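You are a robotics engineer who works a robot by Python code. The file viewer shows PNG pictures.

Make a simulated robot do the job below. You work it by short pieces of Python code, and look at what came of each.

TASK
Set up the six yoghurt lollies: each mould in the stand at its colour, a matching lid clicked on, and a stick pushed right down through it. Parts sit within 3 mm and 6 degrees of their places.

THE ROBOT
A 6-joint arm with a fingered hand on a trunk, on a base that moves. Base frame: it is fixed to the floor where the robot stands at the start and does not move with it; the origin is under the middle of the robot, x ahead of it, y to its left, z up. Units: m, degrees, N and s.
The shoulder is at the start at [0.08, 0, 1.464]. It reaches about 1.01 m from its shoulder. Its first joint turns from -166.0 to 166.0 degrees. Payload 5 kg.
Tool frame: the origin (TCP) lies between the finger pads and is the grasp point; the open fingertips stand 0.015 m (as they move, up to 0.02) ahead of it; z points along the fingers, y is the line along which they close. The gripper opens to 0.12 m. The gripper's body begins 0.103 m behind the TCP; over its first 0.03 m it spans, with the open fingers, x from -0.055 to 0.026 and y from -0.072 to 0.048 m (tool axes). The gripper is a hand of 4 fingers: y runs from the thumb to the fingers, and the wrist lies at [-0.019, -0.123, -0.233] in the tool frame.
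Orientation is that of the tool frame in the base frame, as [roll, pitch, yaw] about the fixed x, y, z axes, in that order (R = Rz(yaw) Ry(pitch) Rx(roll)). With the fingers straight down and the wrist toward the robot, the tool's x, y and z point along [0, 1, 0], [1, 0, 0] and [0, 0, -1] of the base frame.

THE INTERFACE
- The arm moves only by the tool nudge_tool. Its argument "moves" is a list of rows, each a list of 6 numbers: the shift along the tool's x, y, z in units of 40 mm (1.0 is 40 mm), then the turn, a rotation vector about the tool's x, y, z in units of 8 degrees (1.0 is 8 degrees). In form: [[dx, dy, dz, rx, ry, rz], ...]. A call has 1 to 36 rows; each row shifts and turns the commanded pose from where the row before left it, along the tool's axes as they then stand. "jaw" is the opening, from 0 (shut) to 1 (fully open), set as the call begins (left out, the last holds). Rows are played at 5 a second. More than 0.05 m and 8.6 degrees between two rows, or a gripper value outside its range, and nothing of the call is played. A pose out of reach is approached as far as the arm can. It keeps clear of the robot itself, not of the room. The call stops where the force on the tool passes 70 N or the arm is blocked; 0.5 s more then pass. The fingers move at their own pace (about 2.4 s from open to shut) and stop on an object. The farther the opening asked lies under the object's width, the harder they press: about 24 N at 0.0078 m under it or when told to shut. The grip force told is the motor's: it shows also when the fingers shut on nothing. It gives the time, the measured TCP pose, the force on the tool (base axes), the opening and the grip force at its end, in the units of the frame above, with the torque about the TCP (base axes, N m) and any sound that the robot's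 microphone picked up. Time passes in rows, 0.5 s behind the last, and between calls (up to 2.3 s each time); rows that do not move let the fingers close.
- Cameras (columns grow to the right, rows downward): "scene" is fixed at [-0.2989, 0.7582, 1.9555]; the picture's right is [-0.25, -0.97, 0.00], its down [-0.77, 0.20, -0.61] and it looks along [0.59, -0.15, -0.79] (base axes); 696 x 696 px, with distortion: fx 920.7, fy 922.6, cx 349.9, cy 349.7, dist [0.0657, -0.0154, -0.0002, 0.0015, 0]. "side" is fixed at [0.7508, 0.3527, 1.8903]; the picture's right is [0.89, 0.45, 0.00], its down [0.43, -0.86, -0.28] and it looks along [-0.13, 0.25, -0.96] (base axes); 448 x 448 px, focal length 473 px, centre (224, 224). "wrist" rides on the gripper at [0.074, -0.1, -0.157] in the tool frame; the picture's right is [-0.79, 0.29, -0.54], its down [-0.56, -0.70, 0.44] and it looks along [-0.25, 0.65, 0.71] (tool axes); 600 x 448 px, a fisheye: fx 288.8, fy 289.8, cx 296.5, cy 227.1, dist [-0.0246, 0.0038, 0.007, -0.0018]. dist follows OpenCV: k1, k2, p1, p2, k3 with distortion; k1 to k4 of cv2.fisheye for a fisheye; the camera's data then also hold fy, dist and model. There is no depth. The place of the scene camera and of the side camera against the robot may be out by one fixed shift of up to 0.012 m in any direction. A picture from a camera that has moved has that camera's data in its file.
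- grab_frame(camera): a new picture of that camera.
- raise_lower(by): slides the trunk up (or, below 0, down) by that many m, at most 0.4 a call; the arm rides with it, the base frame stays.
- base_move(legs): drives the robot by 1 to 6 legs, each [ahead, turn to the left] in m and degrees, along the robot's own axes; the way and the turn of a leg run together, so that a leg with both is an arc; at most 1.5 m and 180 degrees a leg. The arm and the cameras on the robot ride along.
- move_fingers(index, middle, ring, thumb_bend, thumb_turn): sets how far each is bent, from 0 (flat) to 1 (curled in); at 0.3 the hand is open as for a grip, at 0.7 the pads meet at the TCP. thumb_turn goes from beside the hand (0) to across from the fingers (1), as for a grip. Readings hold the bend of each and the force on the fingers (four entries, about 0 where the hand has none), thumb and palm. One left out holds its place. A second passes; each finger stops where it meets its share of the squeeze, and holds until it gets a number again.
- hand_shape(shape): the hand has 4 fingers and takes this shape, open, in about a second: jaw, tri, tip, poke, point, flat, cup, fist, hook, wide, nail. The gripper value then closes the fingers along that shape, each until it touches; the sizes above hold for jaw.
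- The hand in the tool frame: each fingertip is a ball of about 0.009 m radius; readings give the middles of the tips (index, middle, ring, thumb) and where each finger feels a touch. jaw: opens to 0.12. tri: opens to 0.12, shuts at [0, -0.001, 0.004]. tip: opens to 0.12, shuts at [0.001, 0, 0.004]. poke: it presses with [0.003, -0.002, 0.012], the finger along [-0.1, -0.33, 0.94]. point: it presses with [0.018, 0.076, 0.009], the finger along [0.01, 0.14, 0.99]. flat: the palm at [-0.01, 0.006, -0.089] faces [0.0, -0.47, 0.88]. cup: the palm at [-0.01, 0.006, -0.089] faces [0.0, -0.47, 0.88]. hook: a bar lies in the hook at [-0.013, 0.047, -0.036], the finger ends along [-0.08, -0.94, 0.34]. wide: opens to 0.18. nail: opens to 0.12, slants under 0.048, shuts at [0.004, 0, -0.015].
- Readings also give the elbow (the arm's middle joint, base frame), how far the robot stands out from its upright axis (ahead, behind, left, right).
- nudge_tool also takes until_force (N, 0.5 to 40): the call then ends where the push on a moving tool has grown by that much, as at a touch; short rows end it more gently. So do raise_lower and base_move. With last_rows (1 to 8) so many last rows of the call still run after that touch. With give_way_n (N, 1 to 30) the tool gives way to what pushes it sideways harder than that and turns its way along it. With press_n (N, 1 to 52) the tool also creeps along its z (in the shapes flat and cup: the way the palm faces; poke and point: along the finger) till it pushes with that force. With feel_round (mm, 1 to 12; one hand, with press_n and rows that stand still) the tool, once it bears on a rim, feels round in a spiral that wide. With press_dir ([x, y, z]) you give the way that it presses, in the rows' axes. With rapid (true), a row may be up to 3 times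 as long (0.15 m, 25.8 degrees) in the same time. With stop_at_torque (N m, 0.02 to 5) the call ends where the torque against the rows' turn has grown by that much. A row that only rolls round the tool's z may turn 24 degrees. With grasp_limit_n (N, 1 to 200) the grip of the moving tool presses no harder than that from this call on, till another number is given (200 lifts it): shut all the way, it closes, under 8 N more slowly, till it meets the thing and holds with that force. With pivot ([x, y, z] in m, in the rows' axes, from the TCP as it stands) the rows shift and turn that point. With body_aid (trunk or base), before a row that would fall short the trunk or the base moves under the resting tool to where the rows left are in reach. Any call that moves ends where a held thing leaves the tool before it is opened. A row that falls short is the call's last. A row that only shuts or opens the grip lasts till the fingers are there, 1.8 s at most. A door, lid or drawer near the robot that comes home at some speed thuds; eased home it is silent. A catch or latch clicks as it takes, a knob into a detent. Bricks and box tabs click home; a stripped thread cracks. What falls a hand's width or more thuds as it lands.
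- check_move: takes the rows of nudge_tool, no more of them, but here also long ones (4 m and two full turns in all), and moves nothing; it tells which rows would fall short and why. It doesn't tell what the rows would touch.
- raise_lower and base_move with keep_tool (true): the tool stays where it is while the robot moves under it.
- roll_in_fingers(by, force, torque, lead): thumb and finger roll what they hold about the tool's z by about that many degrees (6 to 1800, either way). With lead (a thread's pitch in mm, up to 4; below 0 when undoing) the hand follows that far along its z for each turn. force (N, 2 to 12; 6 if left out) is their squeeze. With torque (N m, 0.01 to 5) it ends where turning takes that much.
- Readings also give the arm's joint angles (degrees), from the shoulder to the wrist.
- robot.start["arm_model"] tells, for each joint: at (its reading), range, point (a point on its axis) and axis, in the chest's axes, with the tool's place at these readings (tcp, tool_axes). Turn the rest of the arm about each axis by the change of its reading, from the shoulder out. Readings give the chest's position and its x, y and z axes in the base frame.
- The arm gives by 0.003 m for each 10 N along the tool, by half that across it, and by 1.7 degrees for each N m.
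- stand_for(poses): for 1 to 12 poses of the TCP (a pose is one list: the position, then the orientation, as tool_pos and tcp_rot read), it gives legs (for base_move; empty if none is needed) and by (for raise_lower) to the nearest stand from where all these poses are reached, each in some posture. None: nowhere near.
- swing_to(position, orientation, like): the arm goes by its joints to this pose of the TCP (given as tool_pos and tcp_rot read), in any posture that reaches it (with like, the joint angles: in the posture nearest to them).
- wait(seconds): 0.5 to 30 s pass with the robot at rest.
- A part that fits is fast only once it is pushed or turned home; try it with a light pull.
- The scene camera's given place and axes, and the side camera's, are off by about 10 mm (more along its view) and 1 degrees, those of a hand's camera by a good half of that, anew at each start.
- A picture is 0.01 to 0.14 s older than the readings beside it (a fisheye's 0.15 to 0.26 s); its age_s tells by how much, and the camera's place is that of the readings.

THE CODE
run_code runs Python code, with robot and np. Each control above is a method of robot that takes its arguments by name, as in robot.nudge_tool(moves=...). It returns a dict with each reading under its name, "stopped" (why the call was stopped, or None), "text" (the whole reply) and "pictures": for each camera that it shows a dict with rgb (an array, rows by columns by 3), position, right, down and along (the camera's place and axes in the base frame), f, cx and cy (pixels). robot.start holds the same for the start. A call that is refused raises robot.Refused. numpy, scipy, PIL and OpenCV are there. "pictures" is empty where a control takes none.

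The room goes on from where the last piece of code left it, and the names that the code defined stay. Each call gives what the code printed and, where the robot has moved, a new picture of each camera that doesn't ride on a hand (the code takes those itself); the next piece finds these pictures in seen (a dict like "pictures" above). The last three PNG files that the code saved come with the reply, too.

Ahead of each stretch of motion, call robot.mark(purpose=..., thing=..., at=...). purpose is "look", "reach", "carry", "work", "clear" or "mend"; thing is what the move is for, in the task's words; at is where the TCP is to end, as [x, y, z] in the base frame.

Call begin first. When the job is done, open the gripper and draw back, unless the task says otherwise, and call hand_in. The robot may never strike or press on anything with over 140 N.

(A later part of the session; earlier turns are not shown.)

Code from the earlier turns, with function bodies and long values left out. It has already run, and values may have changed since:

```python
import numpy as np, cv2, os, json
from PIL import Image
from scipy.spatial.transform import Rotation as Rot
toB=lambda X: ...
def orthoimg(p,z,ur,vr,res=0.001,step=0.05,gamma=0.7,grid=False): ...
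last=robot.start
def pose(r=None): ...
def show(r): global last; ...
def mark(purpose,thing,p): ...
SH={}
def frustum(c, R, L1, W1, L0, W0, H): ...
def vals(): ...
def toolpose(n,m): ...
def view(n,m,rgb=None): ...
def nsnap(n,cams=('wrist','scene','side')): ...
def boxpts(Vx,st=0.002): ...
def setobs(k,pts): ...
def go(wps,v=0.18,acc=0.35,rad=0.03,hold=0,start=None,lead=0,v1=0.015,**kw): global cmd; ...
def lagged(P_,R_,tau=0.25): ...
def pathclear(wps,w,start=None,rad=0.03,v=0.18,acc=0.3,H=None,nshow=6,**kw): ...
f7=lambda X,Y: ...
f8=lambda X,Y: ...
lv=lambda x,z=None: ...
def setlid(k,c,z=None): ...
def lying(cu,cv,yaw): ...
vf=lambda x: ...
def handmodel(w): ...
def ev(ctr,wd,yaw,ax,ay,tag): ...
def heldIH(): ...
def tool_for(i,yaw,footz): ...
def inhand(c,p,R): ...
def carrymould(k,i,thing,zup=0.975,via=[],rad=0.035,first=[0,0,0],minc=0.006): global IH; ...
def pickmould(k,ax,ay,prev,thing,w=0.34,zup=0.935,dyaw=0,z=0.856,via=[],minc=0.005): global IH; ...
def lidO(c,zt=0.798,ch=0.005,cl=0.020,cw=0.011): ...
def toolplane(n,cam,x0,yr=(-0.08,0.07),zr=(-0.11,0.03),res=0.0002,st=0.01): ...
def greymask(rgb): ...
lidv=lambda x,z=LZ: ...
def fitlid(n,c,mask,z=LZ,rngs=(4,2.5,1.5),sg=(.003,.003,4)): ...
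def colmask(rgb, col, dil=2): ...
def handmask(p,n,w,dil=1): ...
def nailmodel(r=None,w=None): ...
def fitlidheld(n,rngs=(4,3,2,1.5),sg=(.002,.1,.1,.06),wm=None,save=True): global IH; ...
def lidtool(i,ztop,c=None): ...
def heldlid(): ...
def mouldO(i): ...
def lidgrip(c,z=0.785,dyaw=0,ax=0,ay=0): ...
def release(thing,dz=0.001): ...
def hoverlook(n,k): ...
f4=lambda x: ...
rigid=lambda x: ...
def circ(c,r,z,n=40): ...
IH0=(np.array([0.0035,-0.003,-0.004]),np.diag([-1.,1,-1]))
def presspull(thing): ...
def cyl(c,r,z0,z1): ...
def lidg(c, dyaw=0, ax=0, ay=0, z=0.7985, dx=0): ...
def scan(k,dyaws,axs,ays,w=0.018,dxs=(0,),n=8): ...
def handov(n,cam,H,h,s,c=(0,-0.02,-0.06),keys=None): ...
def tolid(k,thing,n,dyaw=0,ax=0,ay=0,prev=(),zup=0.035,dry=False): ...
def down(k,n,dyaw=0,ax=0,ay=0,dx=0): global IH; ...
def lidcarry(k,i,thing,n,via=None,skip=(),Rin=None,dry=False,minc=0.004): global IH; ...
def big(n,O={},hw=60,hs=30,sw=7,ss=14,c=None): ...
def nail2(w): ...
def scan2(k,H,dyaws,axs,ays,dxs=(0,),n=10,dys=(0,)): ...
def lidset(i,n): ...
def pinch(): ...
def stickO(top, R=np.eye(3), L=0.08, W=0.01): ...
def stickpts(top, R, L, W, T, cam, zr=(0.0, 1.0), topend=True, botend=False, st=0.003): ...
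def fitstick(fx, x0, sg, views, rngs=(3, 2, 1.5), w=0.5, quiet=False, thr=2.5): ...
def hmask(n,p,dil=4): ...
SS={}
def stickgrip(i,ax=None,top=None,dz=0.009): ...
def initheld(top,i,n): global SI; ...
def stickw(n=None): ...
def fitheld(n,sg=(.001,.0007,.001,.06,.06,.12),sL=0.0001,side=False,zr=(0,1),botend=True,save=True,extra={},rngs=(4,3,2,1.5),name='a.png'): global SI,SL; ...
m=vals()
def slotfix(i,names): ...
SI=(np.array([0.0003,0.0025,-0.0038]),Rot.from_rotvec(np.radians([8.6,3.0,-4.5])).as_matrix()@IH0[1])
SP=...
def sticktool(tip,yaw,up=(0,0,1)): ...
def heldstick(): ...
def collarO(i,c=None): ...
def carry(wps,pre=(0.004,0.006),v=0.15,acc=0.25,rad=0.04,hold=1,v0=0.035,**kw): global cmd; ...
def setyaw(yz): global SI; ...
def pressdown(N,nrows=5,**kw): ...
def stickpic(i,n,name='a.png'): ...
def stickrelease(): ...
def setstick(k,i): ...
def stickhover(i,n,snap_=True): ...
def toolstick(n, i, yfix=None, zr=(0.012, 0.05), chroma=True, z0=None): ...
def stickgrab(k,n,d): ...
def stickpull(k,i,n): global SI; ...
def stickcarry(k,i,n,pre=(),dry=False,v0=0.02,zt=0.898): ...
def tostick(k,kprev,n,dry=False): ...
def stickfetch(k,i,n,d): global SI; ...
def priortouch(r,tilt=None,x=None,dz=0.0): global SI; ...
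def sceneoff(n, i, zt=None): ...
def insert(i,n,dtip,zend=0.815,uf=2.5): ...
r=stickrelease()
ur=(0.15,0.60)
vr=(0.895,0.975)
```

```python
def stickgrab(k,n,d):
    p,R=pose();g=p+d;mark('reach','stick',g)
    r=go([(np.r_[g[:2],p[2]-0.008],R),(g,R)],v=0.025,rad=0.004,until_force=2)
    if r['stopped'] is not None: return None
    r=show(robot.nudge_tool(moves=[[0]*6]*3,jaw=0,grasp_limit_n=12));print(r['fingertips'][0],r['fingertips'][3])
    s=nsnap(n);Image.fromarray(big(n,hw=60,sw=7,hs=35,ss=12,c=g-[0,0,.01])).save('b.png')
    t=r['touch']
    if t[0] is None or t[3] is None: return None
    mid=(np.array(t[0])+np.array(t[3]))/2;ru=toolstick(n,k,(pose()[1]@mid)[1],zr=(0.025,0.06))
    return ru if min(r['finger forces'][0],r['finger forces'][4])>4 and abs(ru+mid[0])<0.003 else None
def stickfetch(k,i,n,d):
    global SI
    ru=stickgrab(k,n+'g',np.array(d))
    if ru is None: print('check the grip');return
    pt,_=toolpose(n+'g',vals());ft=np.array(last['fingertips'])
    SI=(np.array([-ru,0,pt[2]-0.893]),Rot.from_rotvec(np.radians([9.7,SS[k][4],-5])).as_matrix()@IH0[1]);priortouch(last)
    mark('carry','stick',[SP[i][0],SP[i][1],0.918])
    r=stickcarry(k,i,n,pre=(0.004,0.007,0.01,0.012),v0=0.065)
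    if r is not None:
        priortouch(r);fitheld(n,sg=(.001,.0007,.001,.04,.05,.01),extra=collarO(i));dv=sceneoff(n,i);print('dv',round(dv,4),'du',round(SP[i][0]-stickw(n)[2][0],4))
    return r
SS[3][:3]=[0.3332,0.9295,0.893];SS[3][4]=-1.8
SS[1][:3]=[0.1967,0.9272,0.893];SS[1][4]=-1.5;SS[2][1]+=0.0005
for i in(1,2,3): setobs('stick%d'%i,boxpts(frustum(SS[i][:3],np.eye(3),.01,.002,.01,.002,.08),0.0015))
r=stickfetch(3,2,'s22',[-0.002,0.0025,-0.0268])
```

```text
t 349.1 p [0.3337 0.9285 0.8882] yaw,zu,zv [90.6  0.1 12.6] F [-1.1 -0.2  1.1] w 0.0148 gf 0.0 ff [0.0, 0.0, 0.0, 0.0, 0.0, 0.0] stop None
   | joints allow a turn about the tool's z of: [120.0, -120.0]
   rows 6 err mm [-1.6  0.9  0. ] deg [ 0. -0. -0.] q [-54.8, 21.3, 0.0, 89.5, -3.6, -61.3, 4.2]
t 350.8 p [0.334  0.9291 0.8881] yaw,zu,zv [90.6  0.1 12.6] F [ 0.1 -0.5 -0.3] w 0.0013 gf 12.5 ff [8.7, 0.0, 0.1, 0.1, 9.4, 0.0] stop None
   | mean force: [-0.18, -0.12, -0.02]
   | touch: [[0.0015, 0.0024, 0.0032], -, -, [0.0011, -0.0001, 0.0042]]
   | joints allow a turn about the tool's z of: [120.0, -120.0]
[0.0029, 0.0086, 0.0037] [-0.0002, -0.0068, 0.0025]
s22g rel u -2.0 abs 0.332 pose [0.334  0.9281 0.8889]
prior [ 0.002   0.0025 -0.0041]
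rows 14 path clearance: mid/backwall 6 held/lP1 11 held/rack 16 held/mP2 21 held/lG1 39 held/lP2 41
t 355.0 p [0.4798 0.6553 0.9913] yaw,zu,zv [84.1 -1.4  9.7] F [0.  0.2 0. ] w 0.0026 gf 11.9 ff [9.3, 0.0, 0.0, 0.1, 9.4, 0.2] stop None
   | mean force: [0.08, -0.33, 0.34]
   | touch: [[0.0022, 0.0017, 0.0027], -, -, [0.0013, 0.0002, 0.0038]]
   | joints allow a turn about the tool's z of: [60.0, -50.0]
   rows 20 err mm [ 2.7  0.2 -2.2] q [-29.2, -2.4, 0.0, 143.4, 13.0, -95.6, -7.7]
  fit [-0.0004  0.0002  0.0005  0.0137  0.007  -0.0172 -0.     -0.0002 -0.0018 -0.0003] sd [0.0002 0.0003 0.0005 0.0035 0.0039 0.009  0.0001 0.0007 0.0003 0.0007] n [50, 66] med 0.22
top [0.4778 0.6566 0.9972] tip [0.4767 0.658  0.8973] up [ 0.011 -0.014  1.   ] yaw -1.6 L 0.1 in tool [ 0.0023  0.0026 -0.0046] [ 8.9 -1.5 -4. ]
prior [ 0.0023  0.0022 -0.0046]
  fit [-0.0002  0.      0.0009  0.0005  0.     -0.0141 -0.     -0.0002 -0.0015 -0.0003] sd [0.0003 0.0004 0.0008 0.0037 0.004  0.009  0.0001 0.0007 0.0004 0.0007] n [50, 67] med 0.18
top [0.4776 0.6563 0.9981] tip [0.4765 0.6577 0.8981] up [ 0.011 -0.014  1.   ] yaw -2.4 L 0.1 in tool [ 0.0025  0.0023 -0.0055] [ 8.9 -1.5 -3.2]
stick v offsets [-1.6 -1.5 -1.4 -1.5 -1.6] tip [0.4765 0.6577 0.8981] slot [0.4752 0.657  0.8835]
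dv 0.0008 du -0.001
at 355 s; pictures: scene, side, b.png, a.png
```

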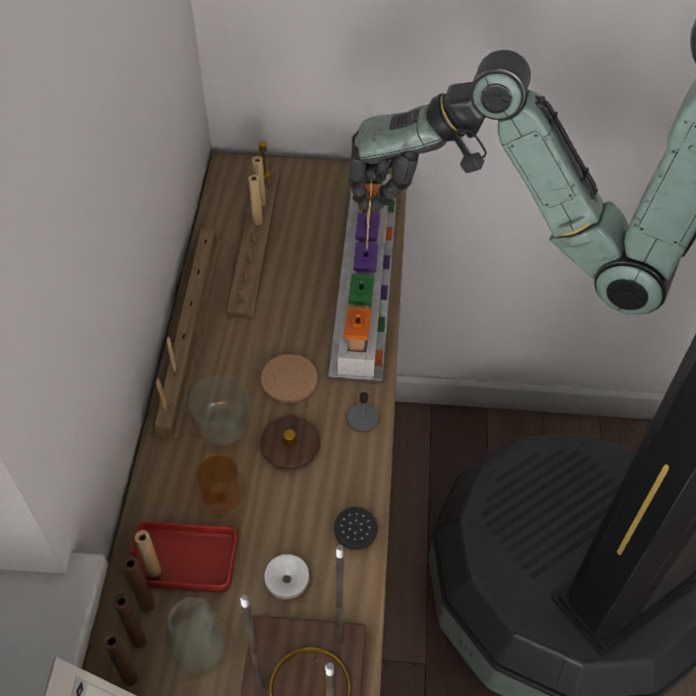

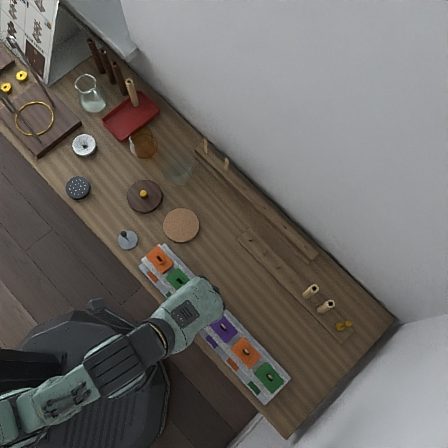

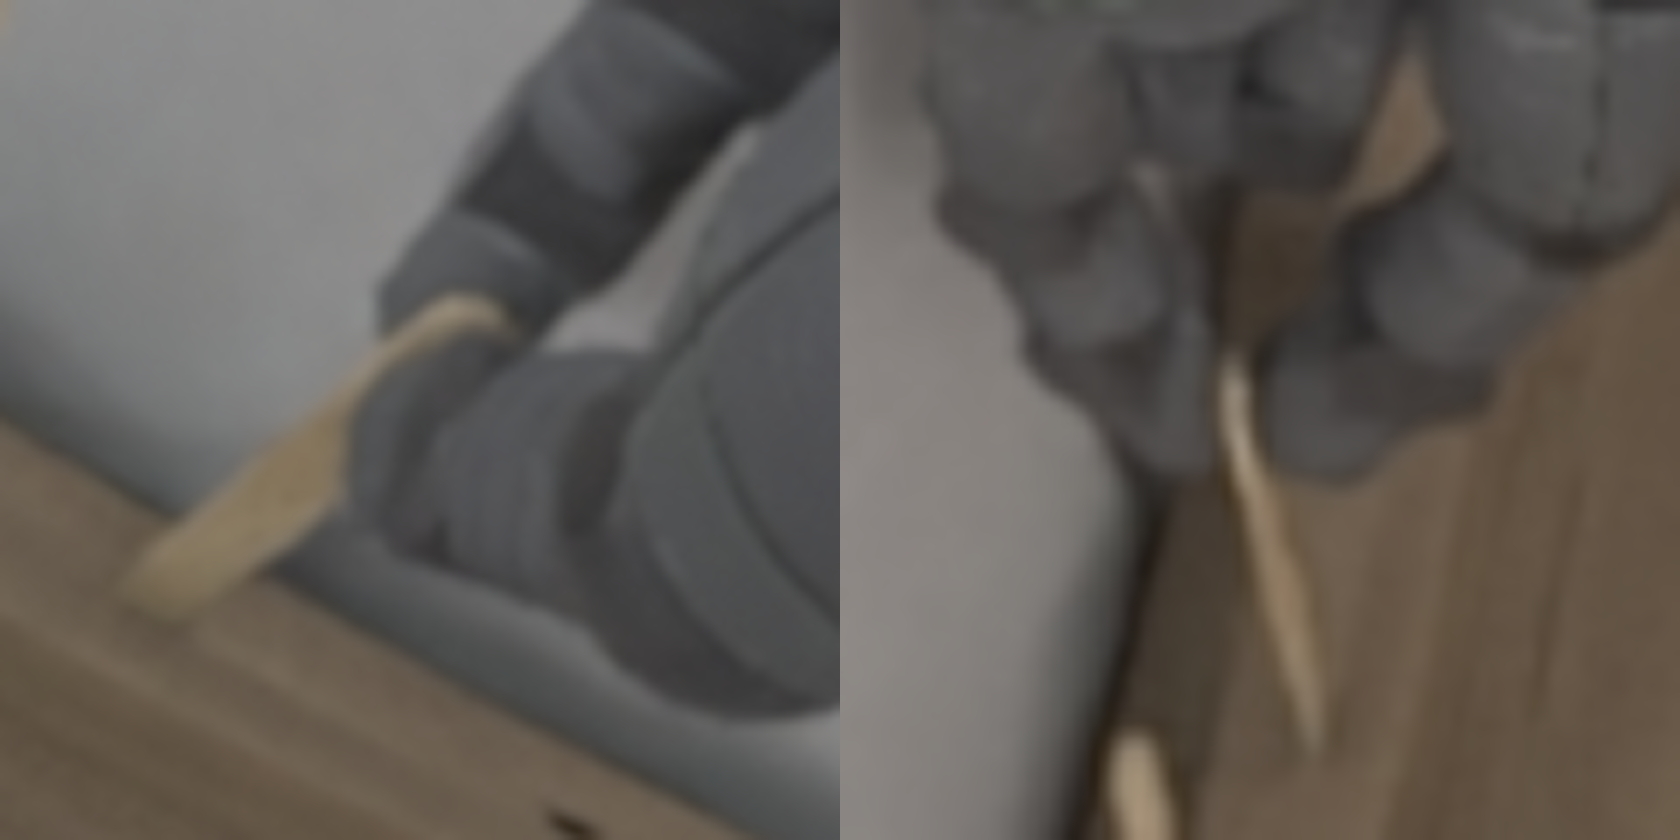

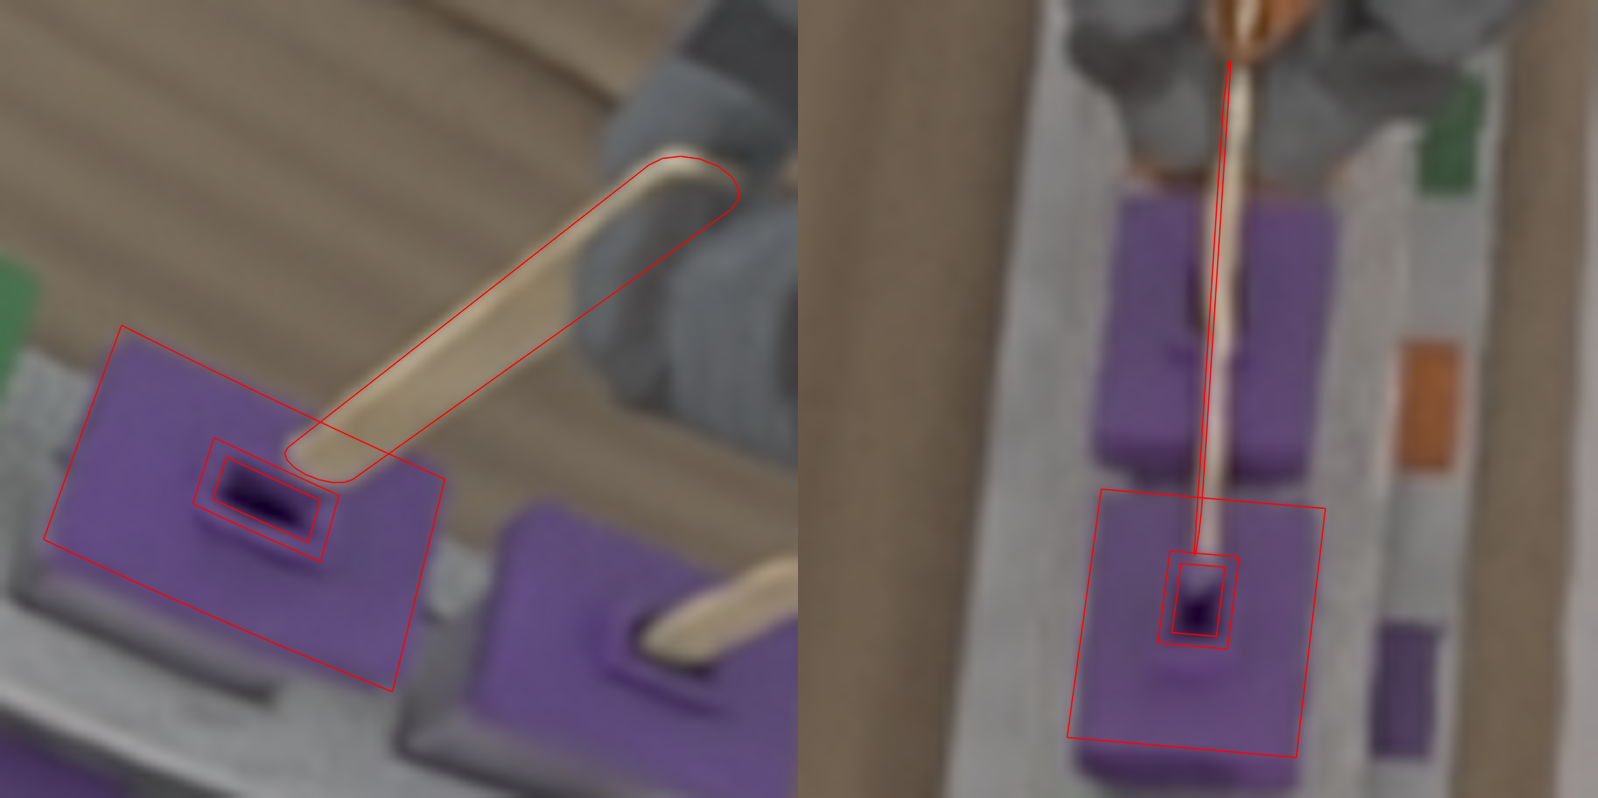

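```python
setyaw(-4.7)
ok=insert(2,'s23',np.array([-0.0008,0.0005]))
Image.open('a.png').save('c.png')
if ok and abs(stickw()[2][2]-0.823)<0.0025:
    setstick(3,2);r=stickrelease()
    if max(r['finger forces'])<0.5 and r['grip_width']>0.006: top=tostick(2,3,'s24')
```

```text
t 359.1 p [0.4767 0.6557 0.9176] yaw,zu,zv [83.7 -1.   9.3] F [0.  0.8 0.6] w 0.0028 gf 11.8 ff [10.0, 0.0, 0.0, 0.1, 9.9, 0.0] stop stopped in row 18: the force on the tool changed by as much as was asked; the commanded pose now lies on the row's line, as far along as the tool got
   | touch: [[0.0018, 0.0027, 0.0034], -, -, [0.0012, 0.0003, 0.0029]]
   | joints allow a turn about the tool's z of: [80.0, -70.0]
   | stopped in row 18: the force on the tool changed by as much as was asked; the commanded pose now lies on the row's line, as far along as the tool got
   rows 18 err mm [-1.4 -1.2  8.5] deg [-0.28  0.19  0.39] q [-30.7, -9.8, 0.0, 135.4, 11.2, -80.6, -10.0]
tip z at stop 0.8235
t 360.3 p [0.4762 0.6561 0.9168] yaw,zu,zv [83.9 -1.   9.6] F [ 0.1 -0.6  8. ] w 0.0018 gf 11.9 ff [10.3, 0.0, 0.1, 0.0, 10.8, 0.0] stop None
   | mean force: [-0.01, -0.25, 5.18]
   | touch: [[0.0022, 0.0024, 0.0032], -, -, [0.0009, 0.0003, 0.0037]]
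   | joints allow a turn about the tool's z of: [80.0, -70.0]
tip z pressed 0.8227
tip [0.4743 0.6582 0.8234]
t 362.7 p [0.4766 0.6569 0.9181] yaw,zu,zv [83.8 -1.   9.3] F [-0.3 -0.3  0. ] w 0.0124 gf 0.0 ff [0.1, 0.0, 0.0, 0.0, 0.0, 0.0] stop None
   | mean force: [-0.04, -0.11, 0.61]
   | joints allow a turn about the tool's z of: [80.0, -70.0]
rows 15 path clearance: index/backwall 5 index/stick3 15 ttip/stick2 15 ttip/lP1 16 ttip/mP2 22 ttip/lG1 52
t 366.3 p [0.2689 0.9254 0.9141] yaw,zu,zv [90.8  0.1 13. ] F [-0.5  0.4  0.3] w 0.0131 gf 0.1 ff [0.1, 0.0, 0.0, 0.0, 0.1, 0.0] stop None
   | mean force: [0.25, 0.49, 0.22]
   | joints allow a turn about the tool's z of: [120.0, -130.0]
   rows 17 err mm [-0.8 -1.5 -5.4] deg [-0.   -0.27 -0.16] q [-62.2, 23.1, 0.0, 91.1, -9.8, -65.1, 11.4]
[0.0012, 0.0139, 0.0049] [0.0003, -0.0158, 0.0027]
  fit [0.2707 0.9285 0.8934 1.6762 0.0001] sd [0.0004 0.0005 0.0007 0.3883 0.0004] n [35, 44] med 0.22
coarse 0.000999999999999993 shift [ 1.2  0.1 -0. ]
avg pose [0.2687 0.9254 0.9145] grip target [0.2698 0.928  0.8885]
at 366 s; pictures: scene, side, c.png, a.png
```

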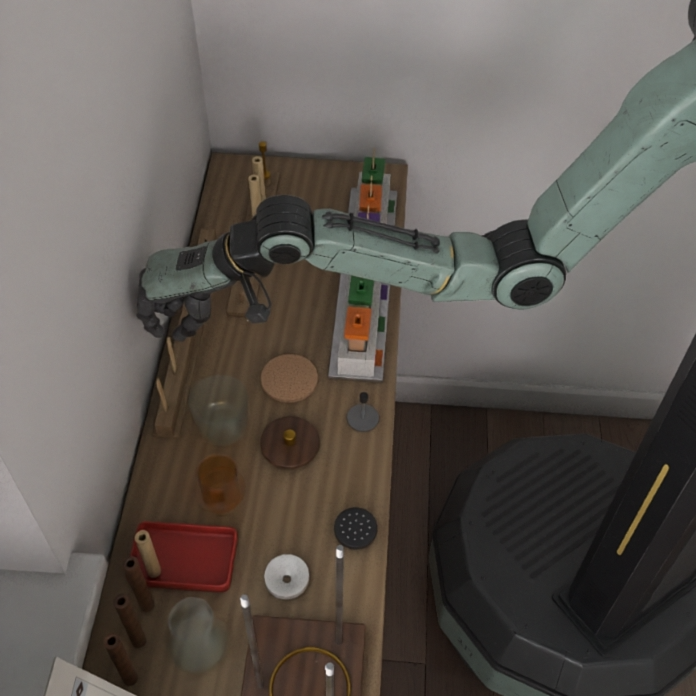

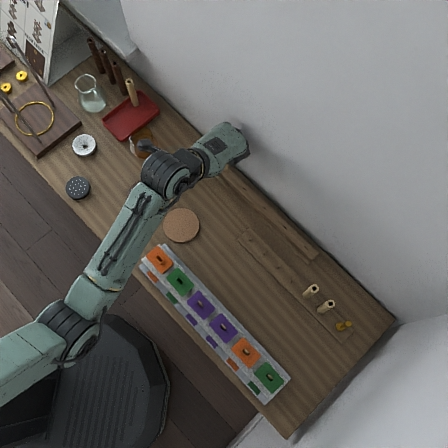

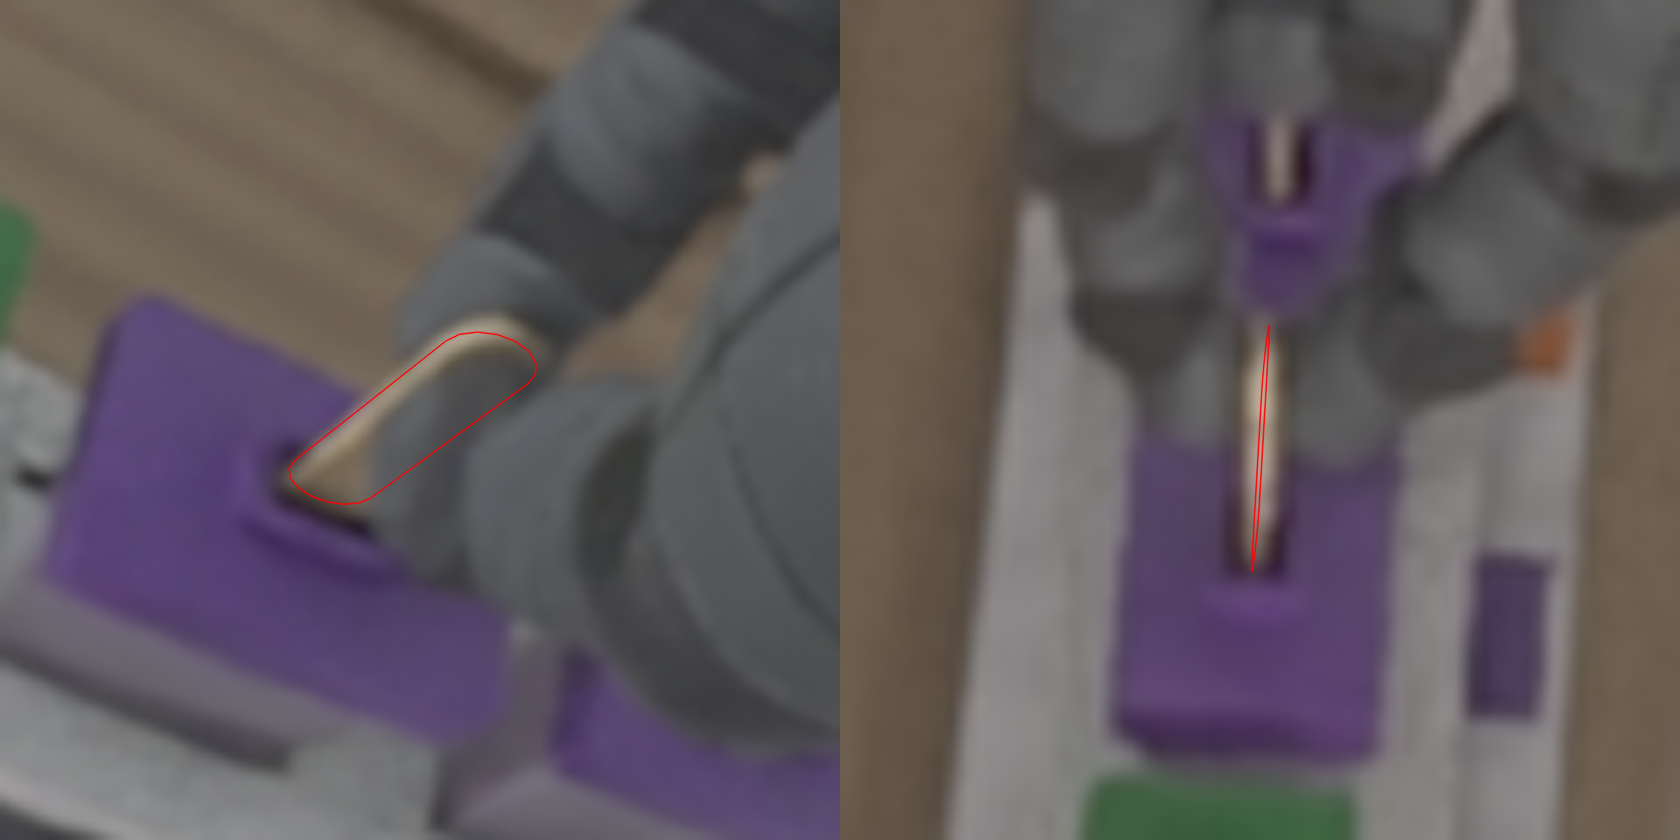

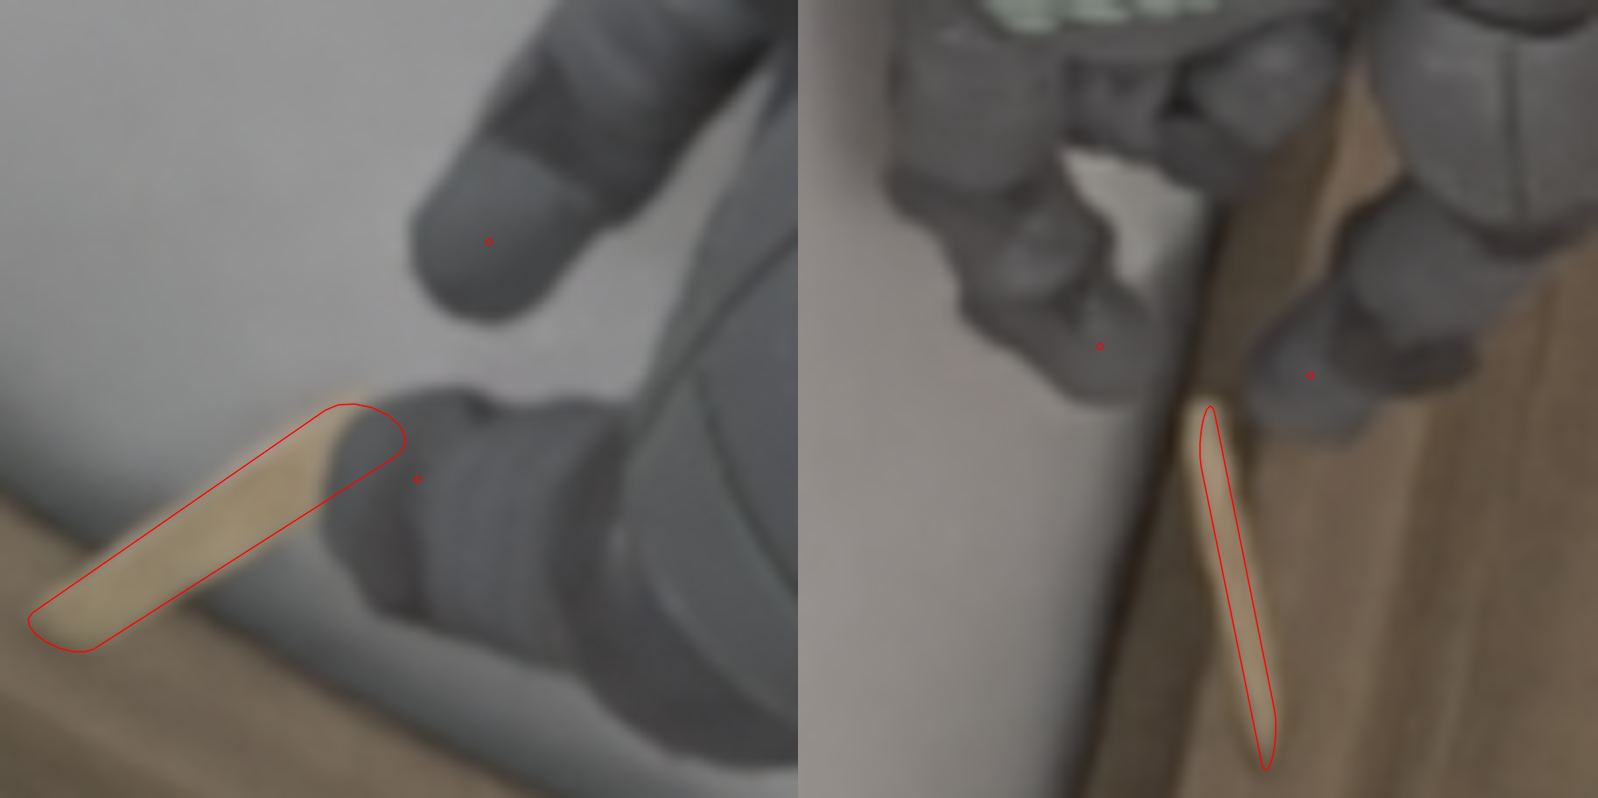

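```python
SS[2][:3]=[0.2705,0.9285,0.893]
r=stickfetch(2,1,'s25',[0.0028,0.0006,-0.026])
```

```text
t 367.9 p [0.2704 0.9271 0.8885] yaw,zu,zv [90.8  0.1 13. ] F [0.3 0.3 0.4] w 0.0131 gf 0.1 ff [0.1, 0.0, 0.0, 0.0, 0.0, 0.0] stop None
   | joints allow a turn about the tool's z of: [110.0, -120.0]
   rows 6 err mm [-1.3  1.1  0.4] deg [-0. -0. -0.] q [-61.9, 22.1, 0.0, 88.1, -10.0, -61.1, 11.9]
t 369.8 p [0.2704 0.927  0.8885] yaw,zu,zv [90.6  0.3 13. ] F [ 0.6 -0.2  0.3] w 0.0006 gf 12.0 ff [9.9, 0.1, 0.0, 0.1, 9.9, 0.0] stop None
   | mean force: [0.15, 0.07, 0.27]
   | touch: [[0.0018, 0.0011, 0.0028], -, -, [0.0011, -0.0006, 0.0036]]
   | joints allow a turn about the tool's z of: [110.0, -120.0]
[0.0028, 0.0077, 0.0048] [0.0002, -0.0085, 0.0025]
s25g rel u -1.3 abs 0.2697 pose [0.271  0.9263 0.8882]
prior [ 0.0013  0.0016 -0.0048]
rows 14 path clearance: mid/backwall 8 held/lG1 11 held/rack 17 held/mG1 21 held/lO1 40 held/lP1 41
t 373.9 p [0.4119 0.6585 0.993 ] yaw,zu,zv [85.5  1.8  9.6] F [-0.3  0.8 -0.3] w 0.0006 gf 11.7 ff [9.6, 0.0, 0.1, 0.0, 9.6, 0.0] stop None
   | mean force: [0.27, -0.22, 0.16]
   | touch: [[0.0021, 0.001, 0.0042], -, -, [0.0008, -0.0014, 0.0041]]
   | joints allow a turn about the tool's z of: [50.0, -60.0]
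   rows 20 err mm [3.4 0.6 0. ] q [-46.5, -3.8, 0.0, 145.4, -1.6, -94.9, 0.0]
  fit [ 0.0008 -0.0001  0.0005  0.001   0.0361 -0.0151 -0.     -0.0002 -0.001  -0.0002] sd [0.0003 0.0003 0.0005 0.0034 0.0046 0.0089 0.0001 0.0007 0.0003 0.0007] n [49, 57] med 0.21
top [0.4114 0.6586 0.9992] tip [0.4074 0.6586 0.8993] up [ 0.04  -0.001  0.999] yaw -0.5 L 0.0999 in tool [ 0.0001  0.0017 -0.0053] [ 9.7  3.7 -4. ]
prior [ 0.0001  0.0014 -0.0053]
  fit [ 0.0001  0.0001  0.0007 -0.001   0.0037 -0.0128 -0.     -0.0002 -0.0008 -0.0002] sd [0.0004 0.0004 0.0008 0.0036 0.005  0.0089 0.0001 0.0007 0.0004 0.0007] n [48, 59] med 0.17
top [0.4115 0.6584 0.9999] tip [0.4071 0.6584 0.9   ] up [0.044 0.    0.999] yaw -1.2 L 0.0999 in tool [-0.      0.0017 -0.0059] [ 9.8  3.8 -3.2]
stick v offsets [-0.7 -0.7 -0.9 -0.7 -0.6] tip [0.4071 0.6584 0.9   ] slot [0.4062 0.659  0.8835]
dv 0.0013 du 0.0001
at 374 s; pictures: scene, side, b.png, a.png
```

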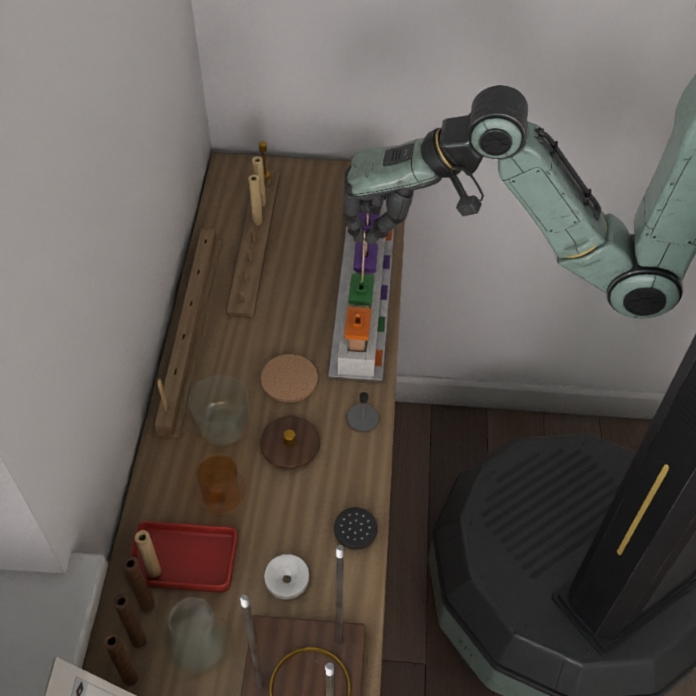

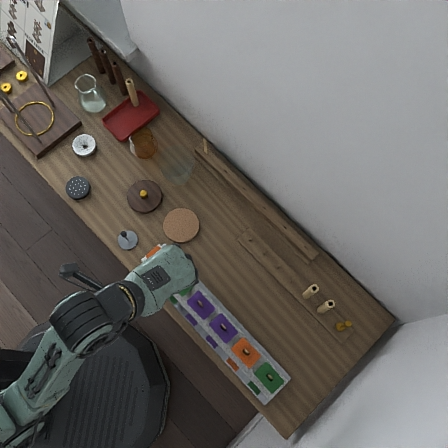

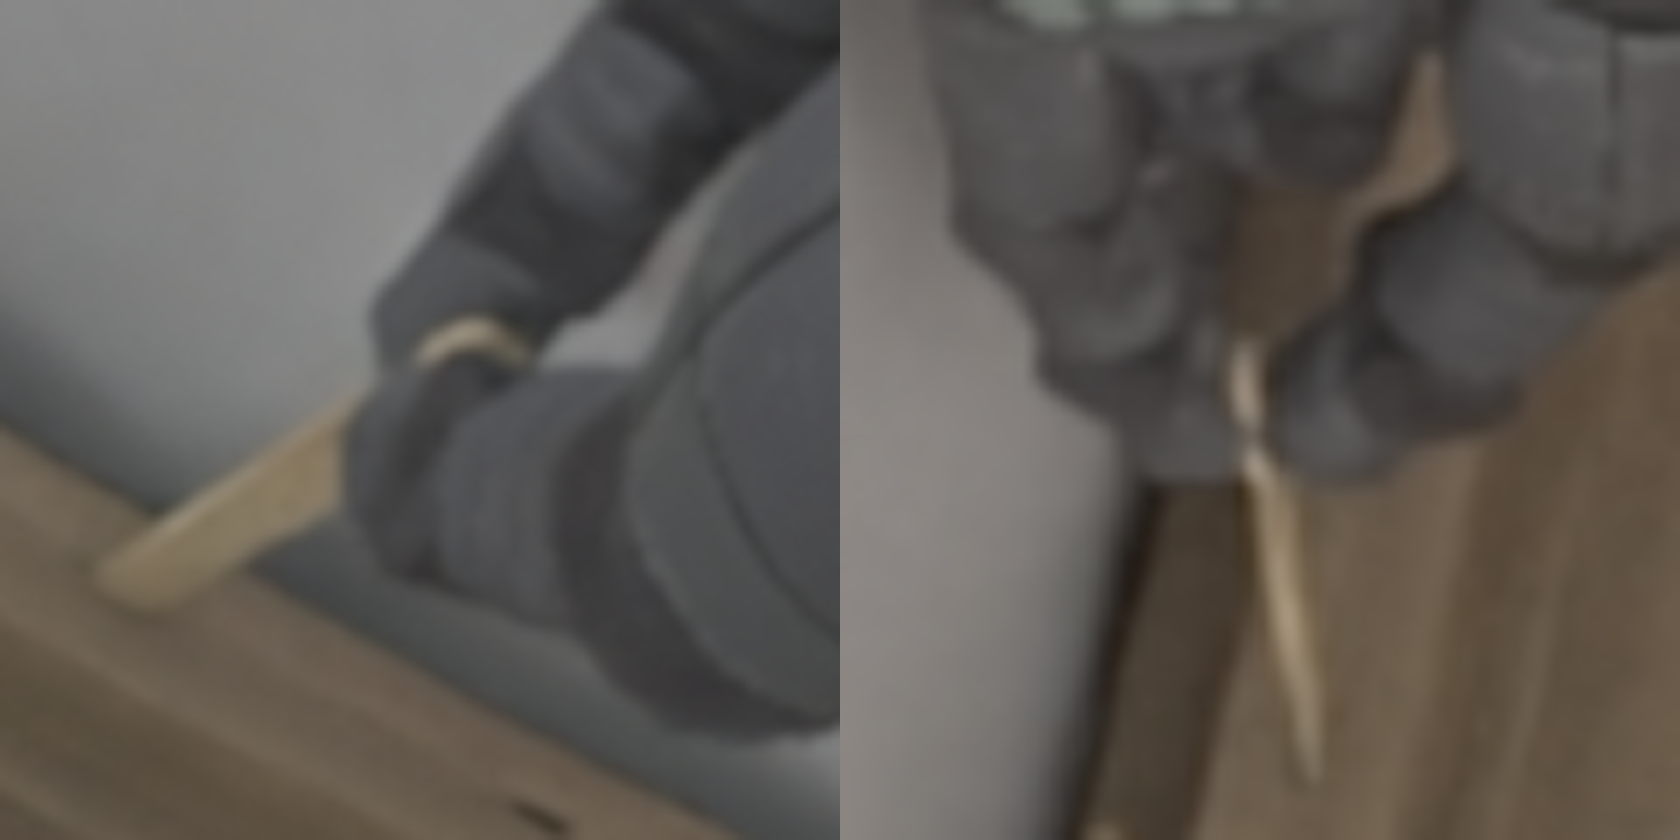

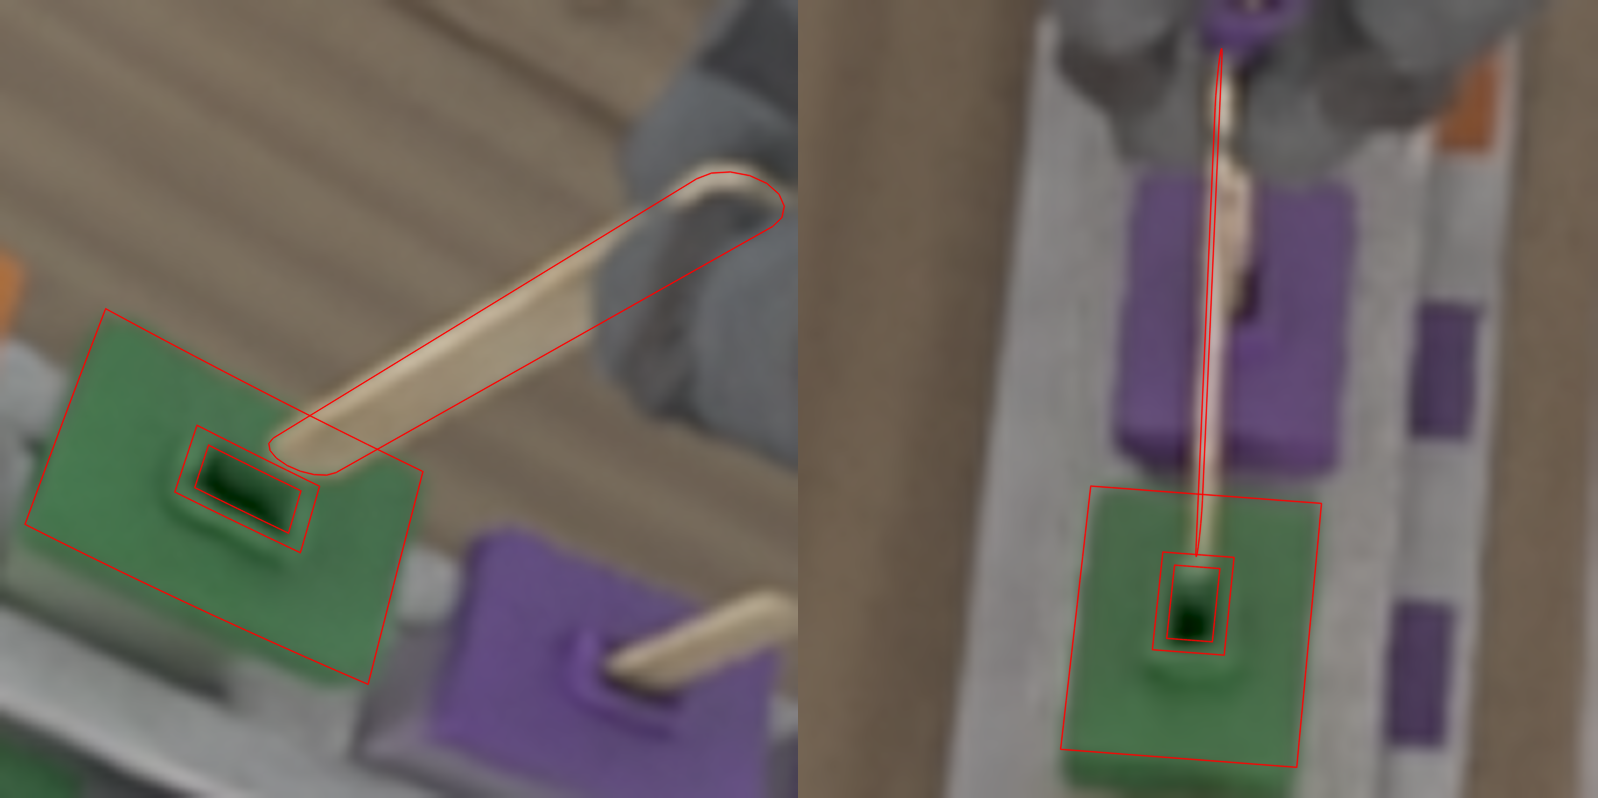

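```python
def tostick(k,kprev,n,dry=False):
    p,R=pose();g,Rg=stickgrip(k,top=SS[k][:3]+[0,-0.0005,0]);hv=g+[0,-0.0005,0.034]
    wps=[(np.r_[p[:2],0.962],R),(np.array([hv[0]+0.1*(p[0]-hv[0]),hv[1]-0.04,0.95]),Rg),(hv,Rg)]
    cl=pathclear(wps,0.012,rad=0.03,v=0.17,tipskip=('stick%d'%kprev,))
    if dry or cl<0.0035: return
    mark('reach','stick',g);r=go(wps,v=0.17,acc=0.3,rad=0.03,hold=2);print(r['fingertips'][0],r['fingertips'][3]);t=stickhover(k,n)
    pt,_=toolpose(n,vals());print('avg pose',toB(pt).round(4),'grip target',g.round(4));return t
setyaw(-4.5)
ok=insert(1,'s26',np.array([-0.0001,0.0011]))
Image.open('a.png').save('c.png')
if ok and abs(stickw()[2][2]-0.823)<0.0025:
    setstick(2,1);r=stickrelease()
    if max(r['finger forces'])<0.5 and r['grip_width']>0.006: top=tostick(1,2,'s27')
```

```text
t 378.2 p [0.4078 0.6598 0.9182] yaw,zu,zv [85.7  4.4  9.7] F [-0.1 -0.5  0.9] w 0.0 gf 11.6 ff [10.5, 0.0, 0.1, 0.1, 10.7, 0.0] stop stopped in row 19: the force on the tool changed by as much as was asked; the commanded pose now lies on the row's line, as far along as the tool got
   | touch: [[0.002, 0.001, 0.0039], -, -, [0.0006, -0.0016, 0.0047]]
   | joints allow a turn about the tool's z of: [70.0, -80.0]
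   | stopped in row 19: the force on the tool changed by as much as was asked; the commanded pose now lies on the row's line, as far along as the tool got
   rows 19 err mm [0.1 0.4 9.4] deg [-0.02 -0.15  0.44] q [-49.6, -11.9, 0.0, 137.1, -5.7, -78.5, 1.4]
tip z at stop 0.8244
t 379.1 p [0.4078 0.6583 0.9188] yaw,zu,zv [85.7  4.4  9.8] F [0.5 0.2 5.5] w 0.0007 gf 12.0 ff [11.7, 0.0, 0.0, 0.1, 11.8, 0.0] stop None
   | mean force: [-0.1, -0.31, 4.22]
   | touch: [[0.0026, 0.0016, 0.0039], -, -, [0.0009, -0.0014, 0.0039]]
   | joints allow a turn about the tool's z of: [70.0, -80.0]
tip z pressed 0.825
tip [0.4078 0.6587 0.8243]
t 381.5 p [0.4078 0.6583 0.9191] yaw,zu,zv [85.7  4.4  9.7] F [-0.2  1.1  0.3] w 0.0113 gf 0.0 ff [0.1, 0.0, 0.0, 0.1, 0.1, 0.1] stop None
   | mean force: [0.05, -0.18, 0.32]
   | joints allow a turn about the tool's z of: [70.0, -80.0]
rows 15 path clearance: index/backwall 5 index/stick2 15 ttip/lG1 15 ttip/stick1 17 ttip/mG1 23 ttip/lO1 55
t 385.0 p [0.1948 0.9247 0.9187] yaw,zu,zv [91.  -0.1 13. ] F [0.1 0.  0. ] w 0.0122 gf 0.1 ff [0.1, 0.0, 0.1, 0.1, 0.0, 0.0] stop None
   | mean force: [0.17, 0.54, -0.08]
   | joints allow a turn about the tool's z of: [100.0, -120.0]
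   rows 17 err mm [-2.4 -1.6 -3.4] deg [-0.   -0.01 -0.41] q [-69.6, 25.8, 0.0, 87.3, -15.5, -65.4, 18.6]
[0.0026, 0.015, 0.0051] [-0.0004, -0.0145, 0.003]
  fit [ 0.1968  0.927   0.893  -1.6548 -0.0001] sd [0.0003 0.0005 0.0007 0.3536 0.0004] n [36, 44] med 0.13
coarse -6.071532165918825e-18 shift [ 0.1 -0.2  0. ]
avg pose [0.1945 0.9239 0.9184] grip target [0.1972 0.9268 0.8881]
at 385 s; pictures: scene, side, c.png, a.png
```

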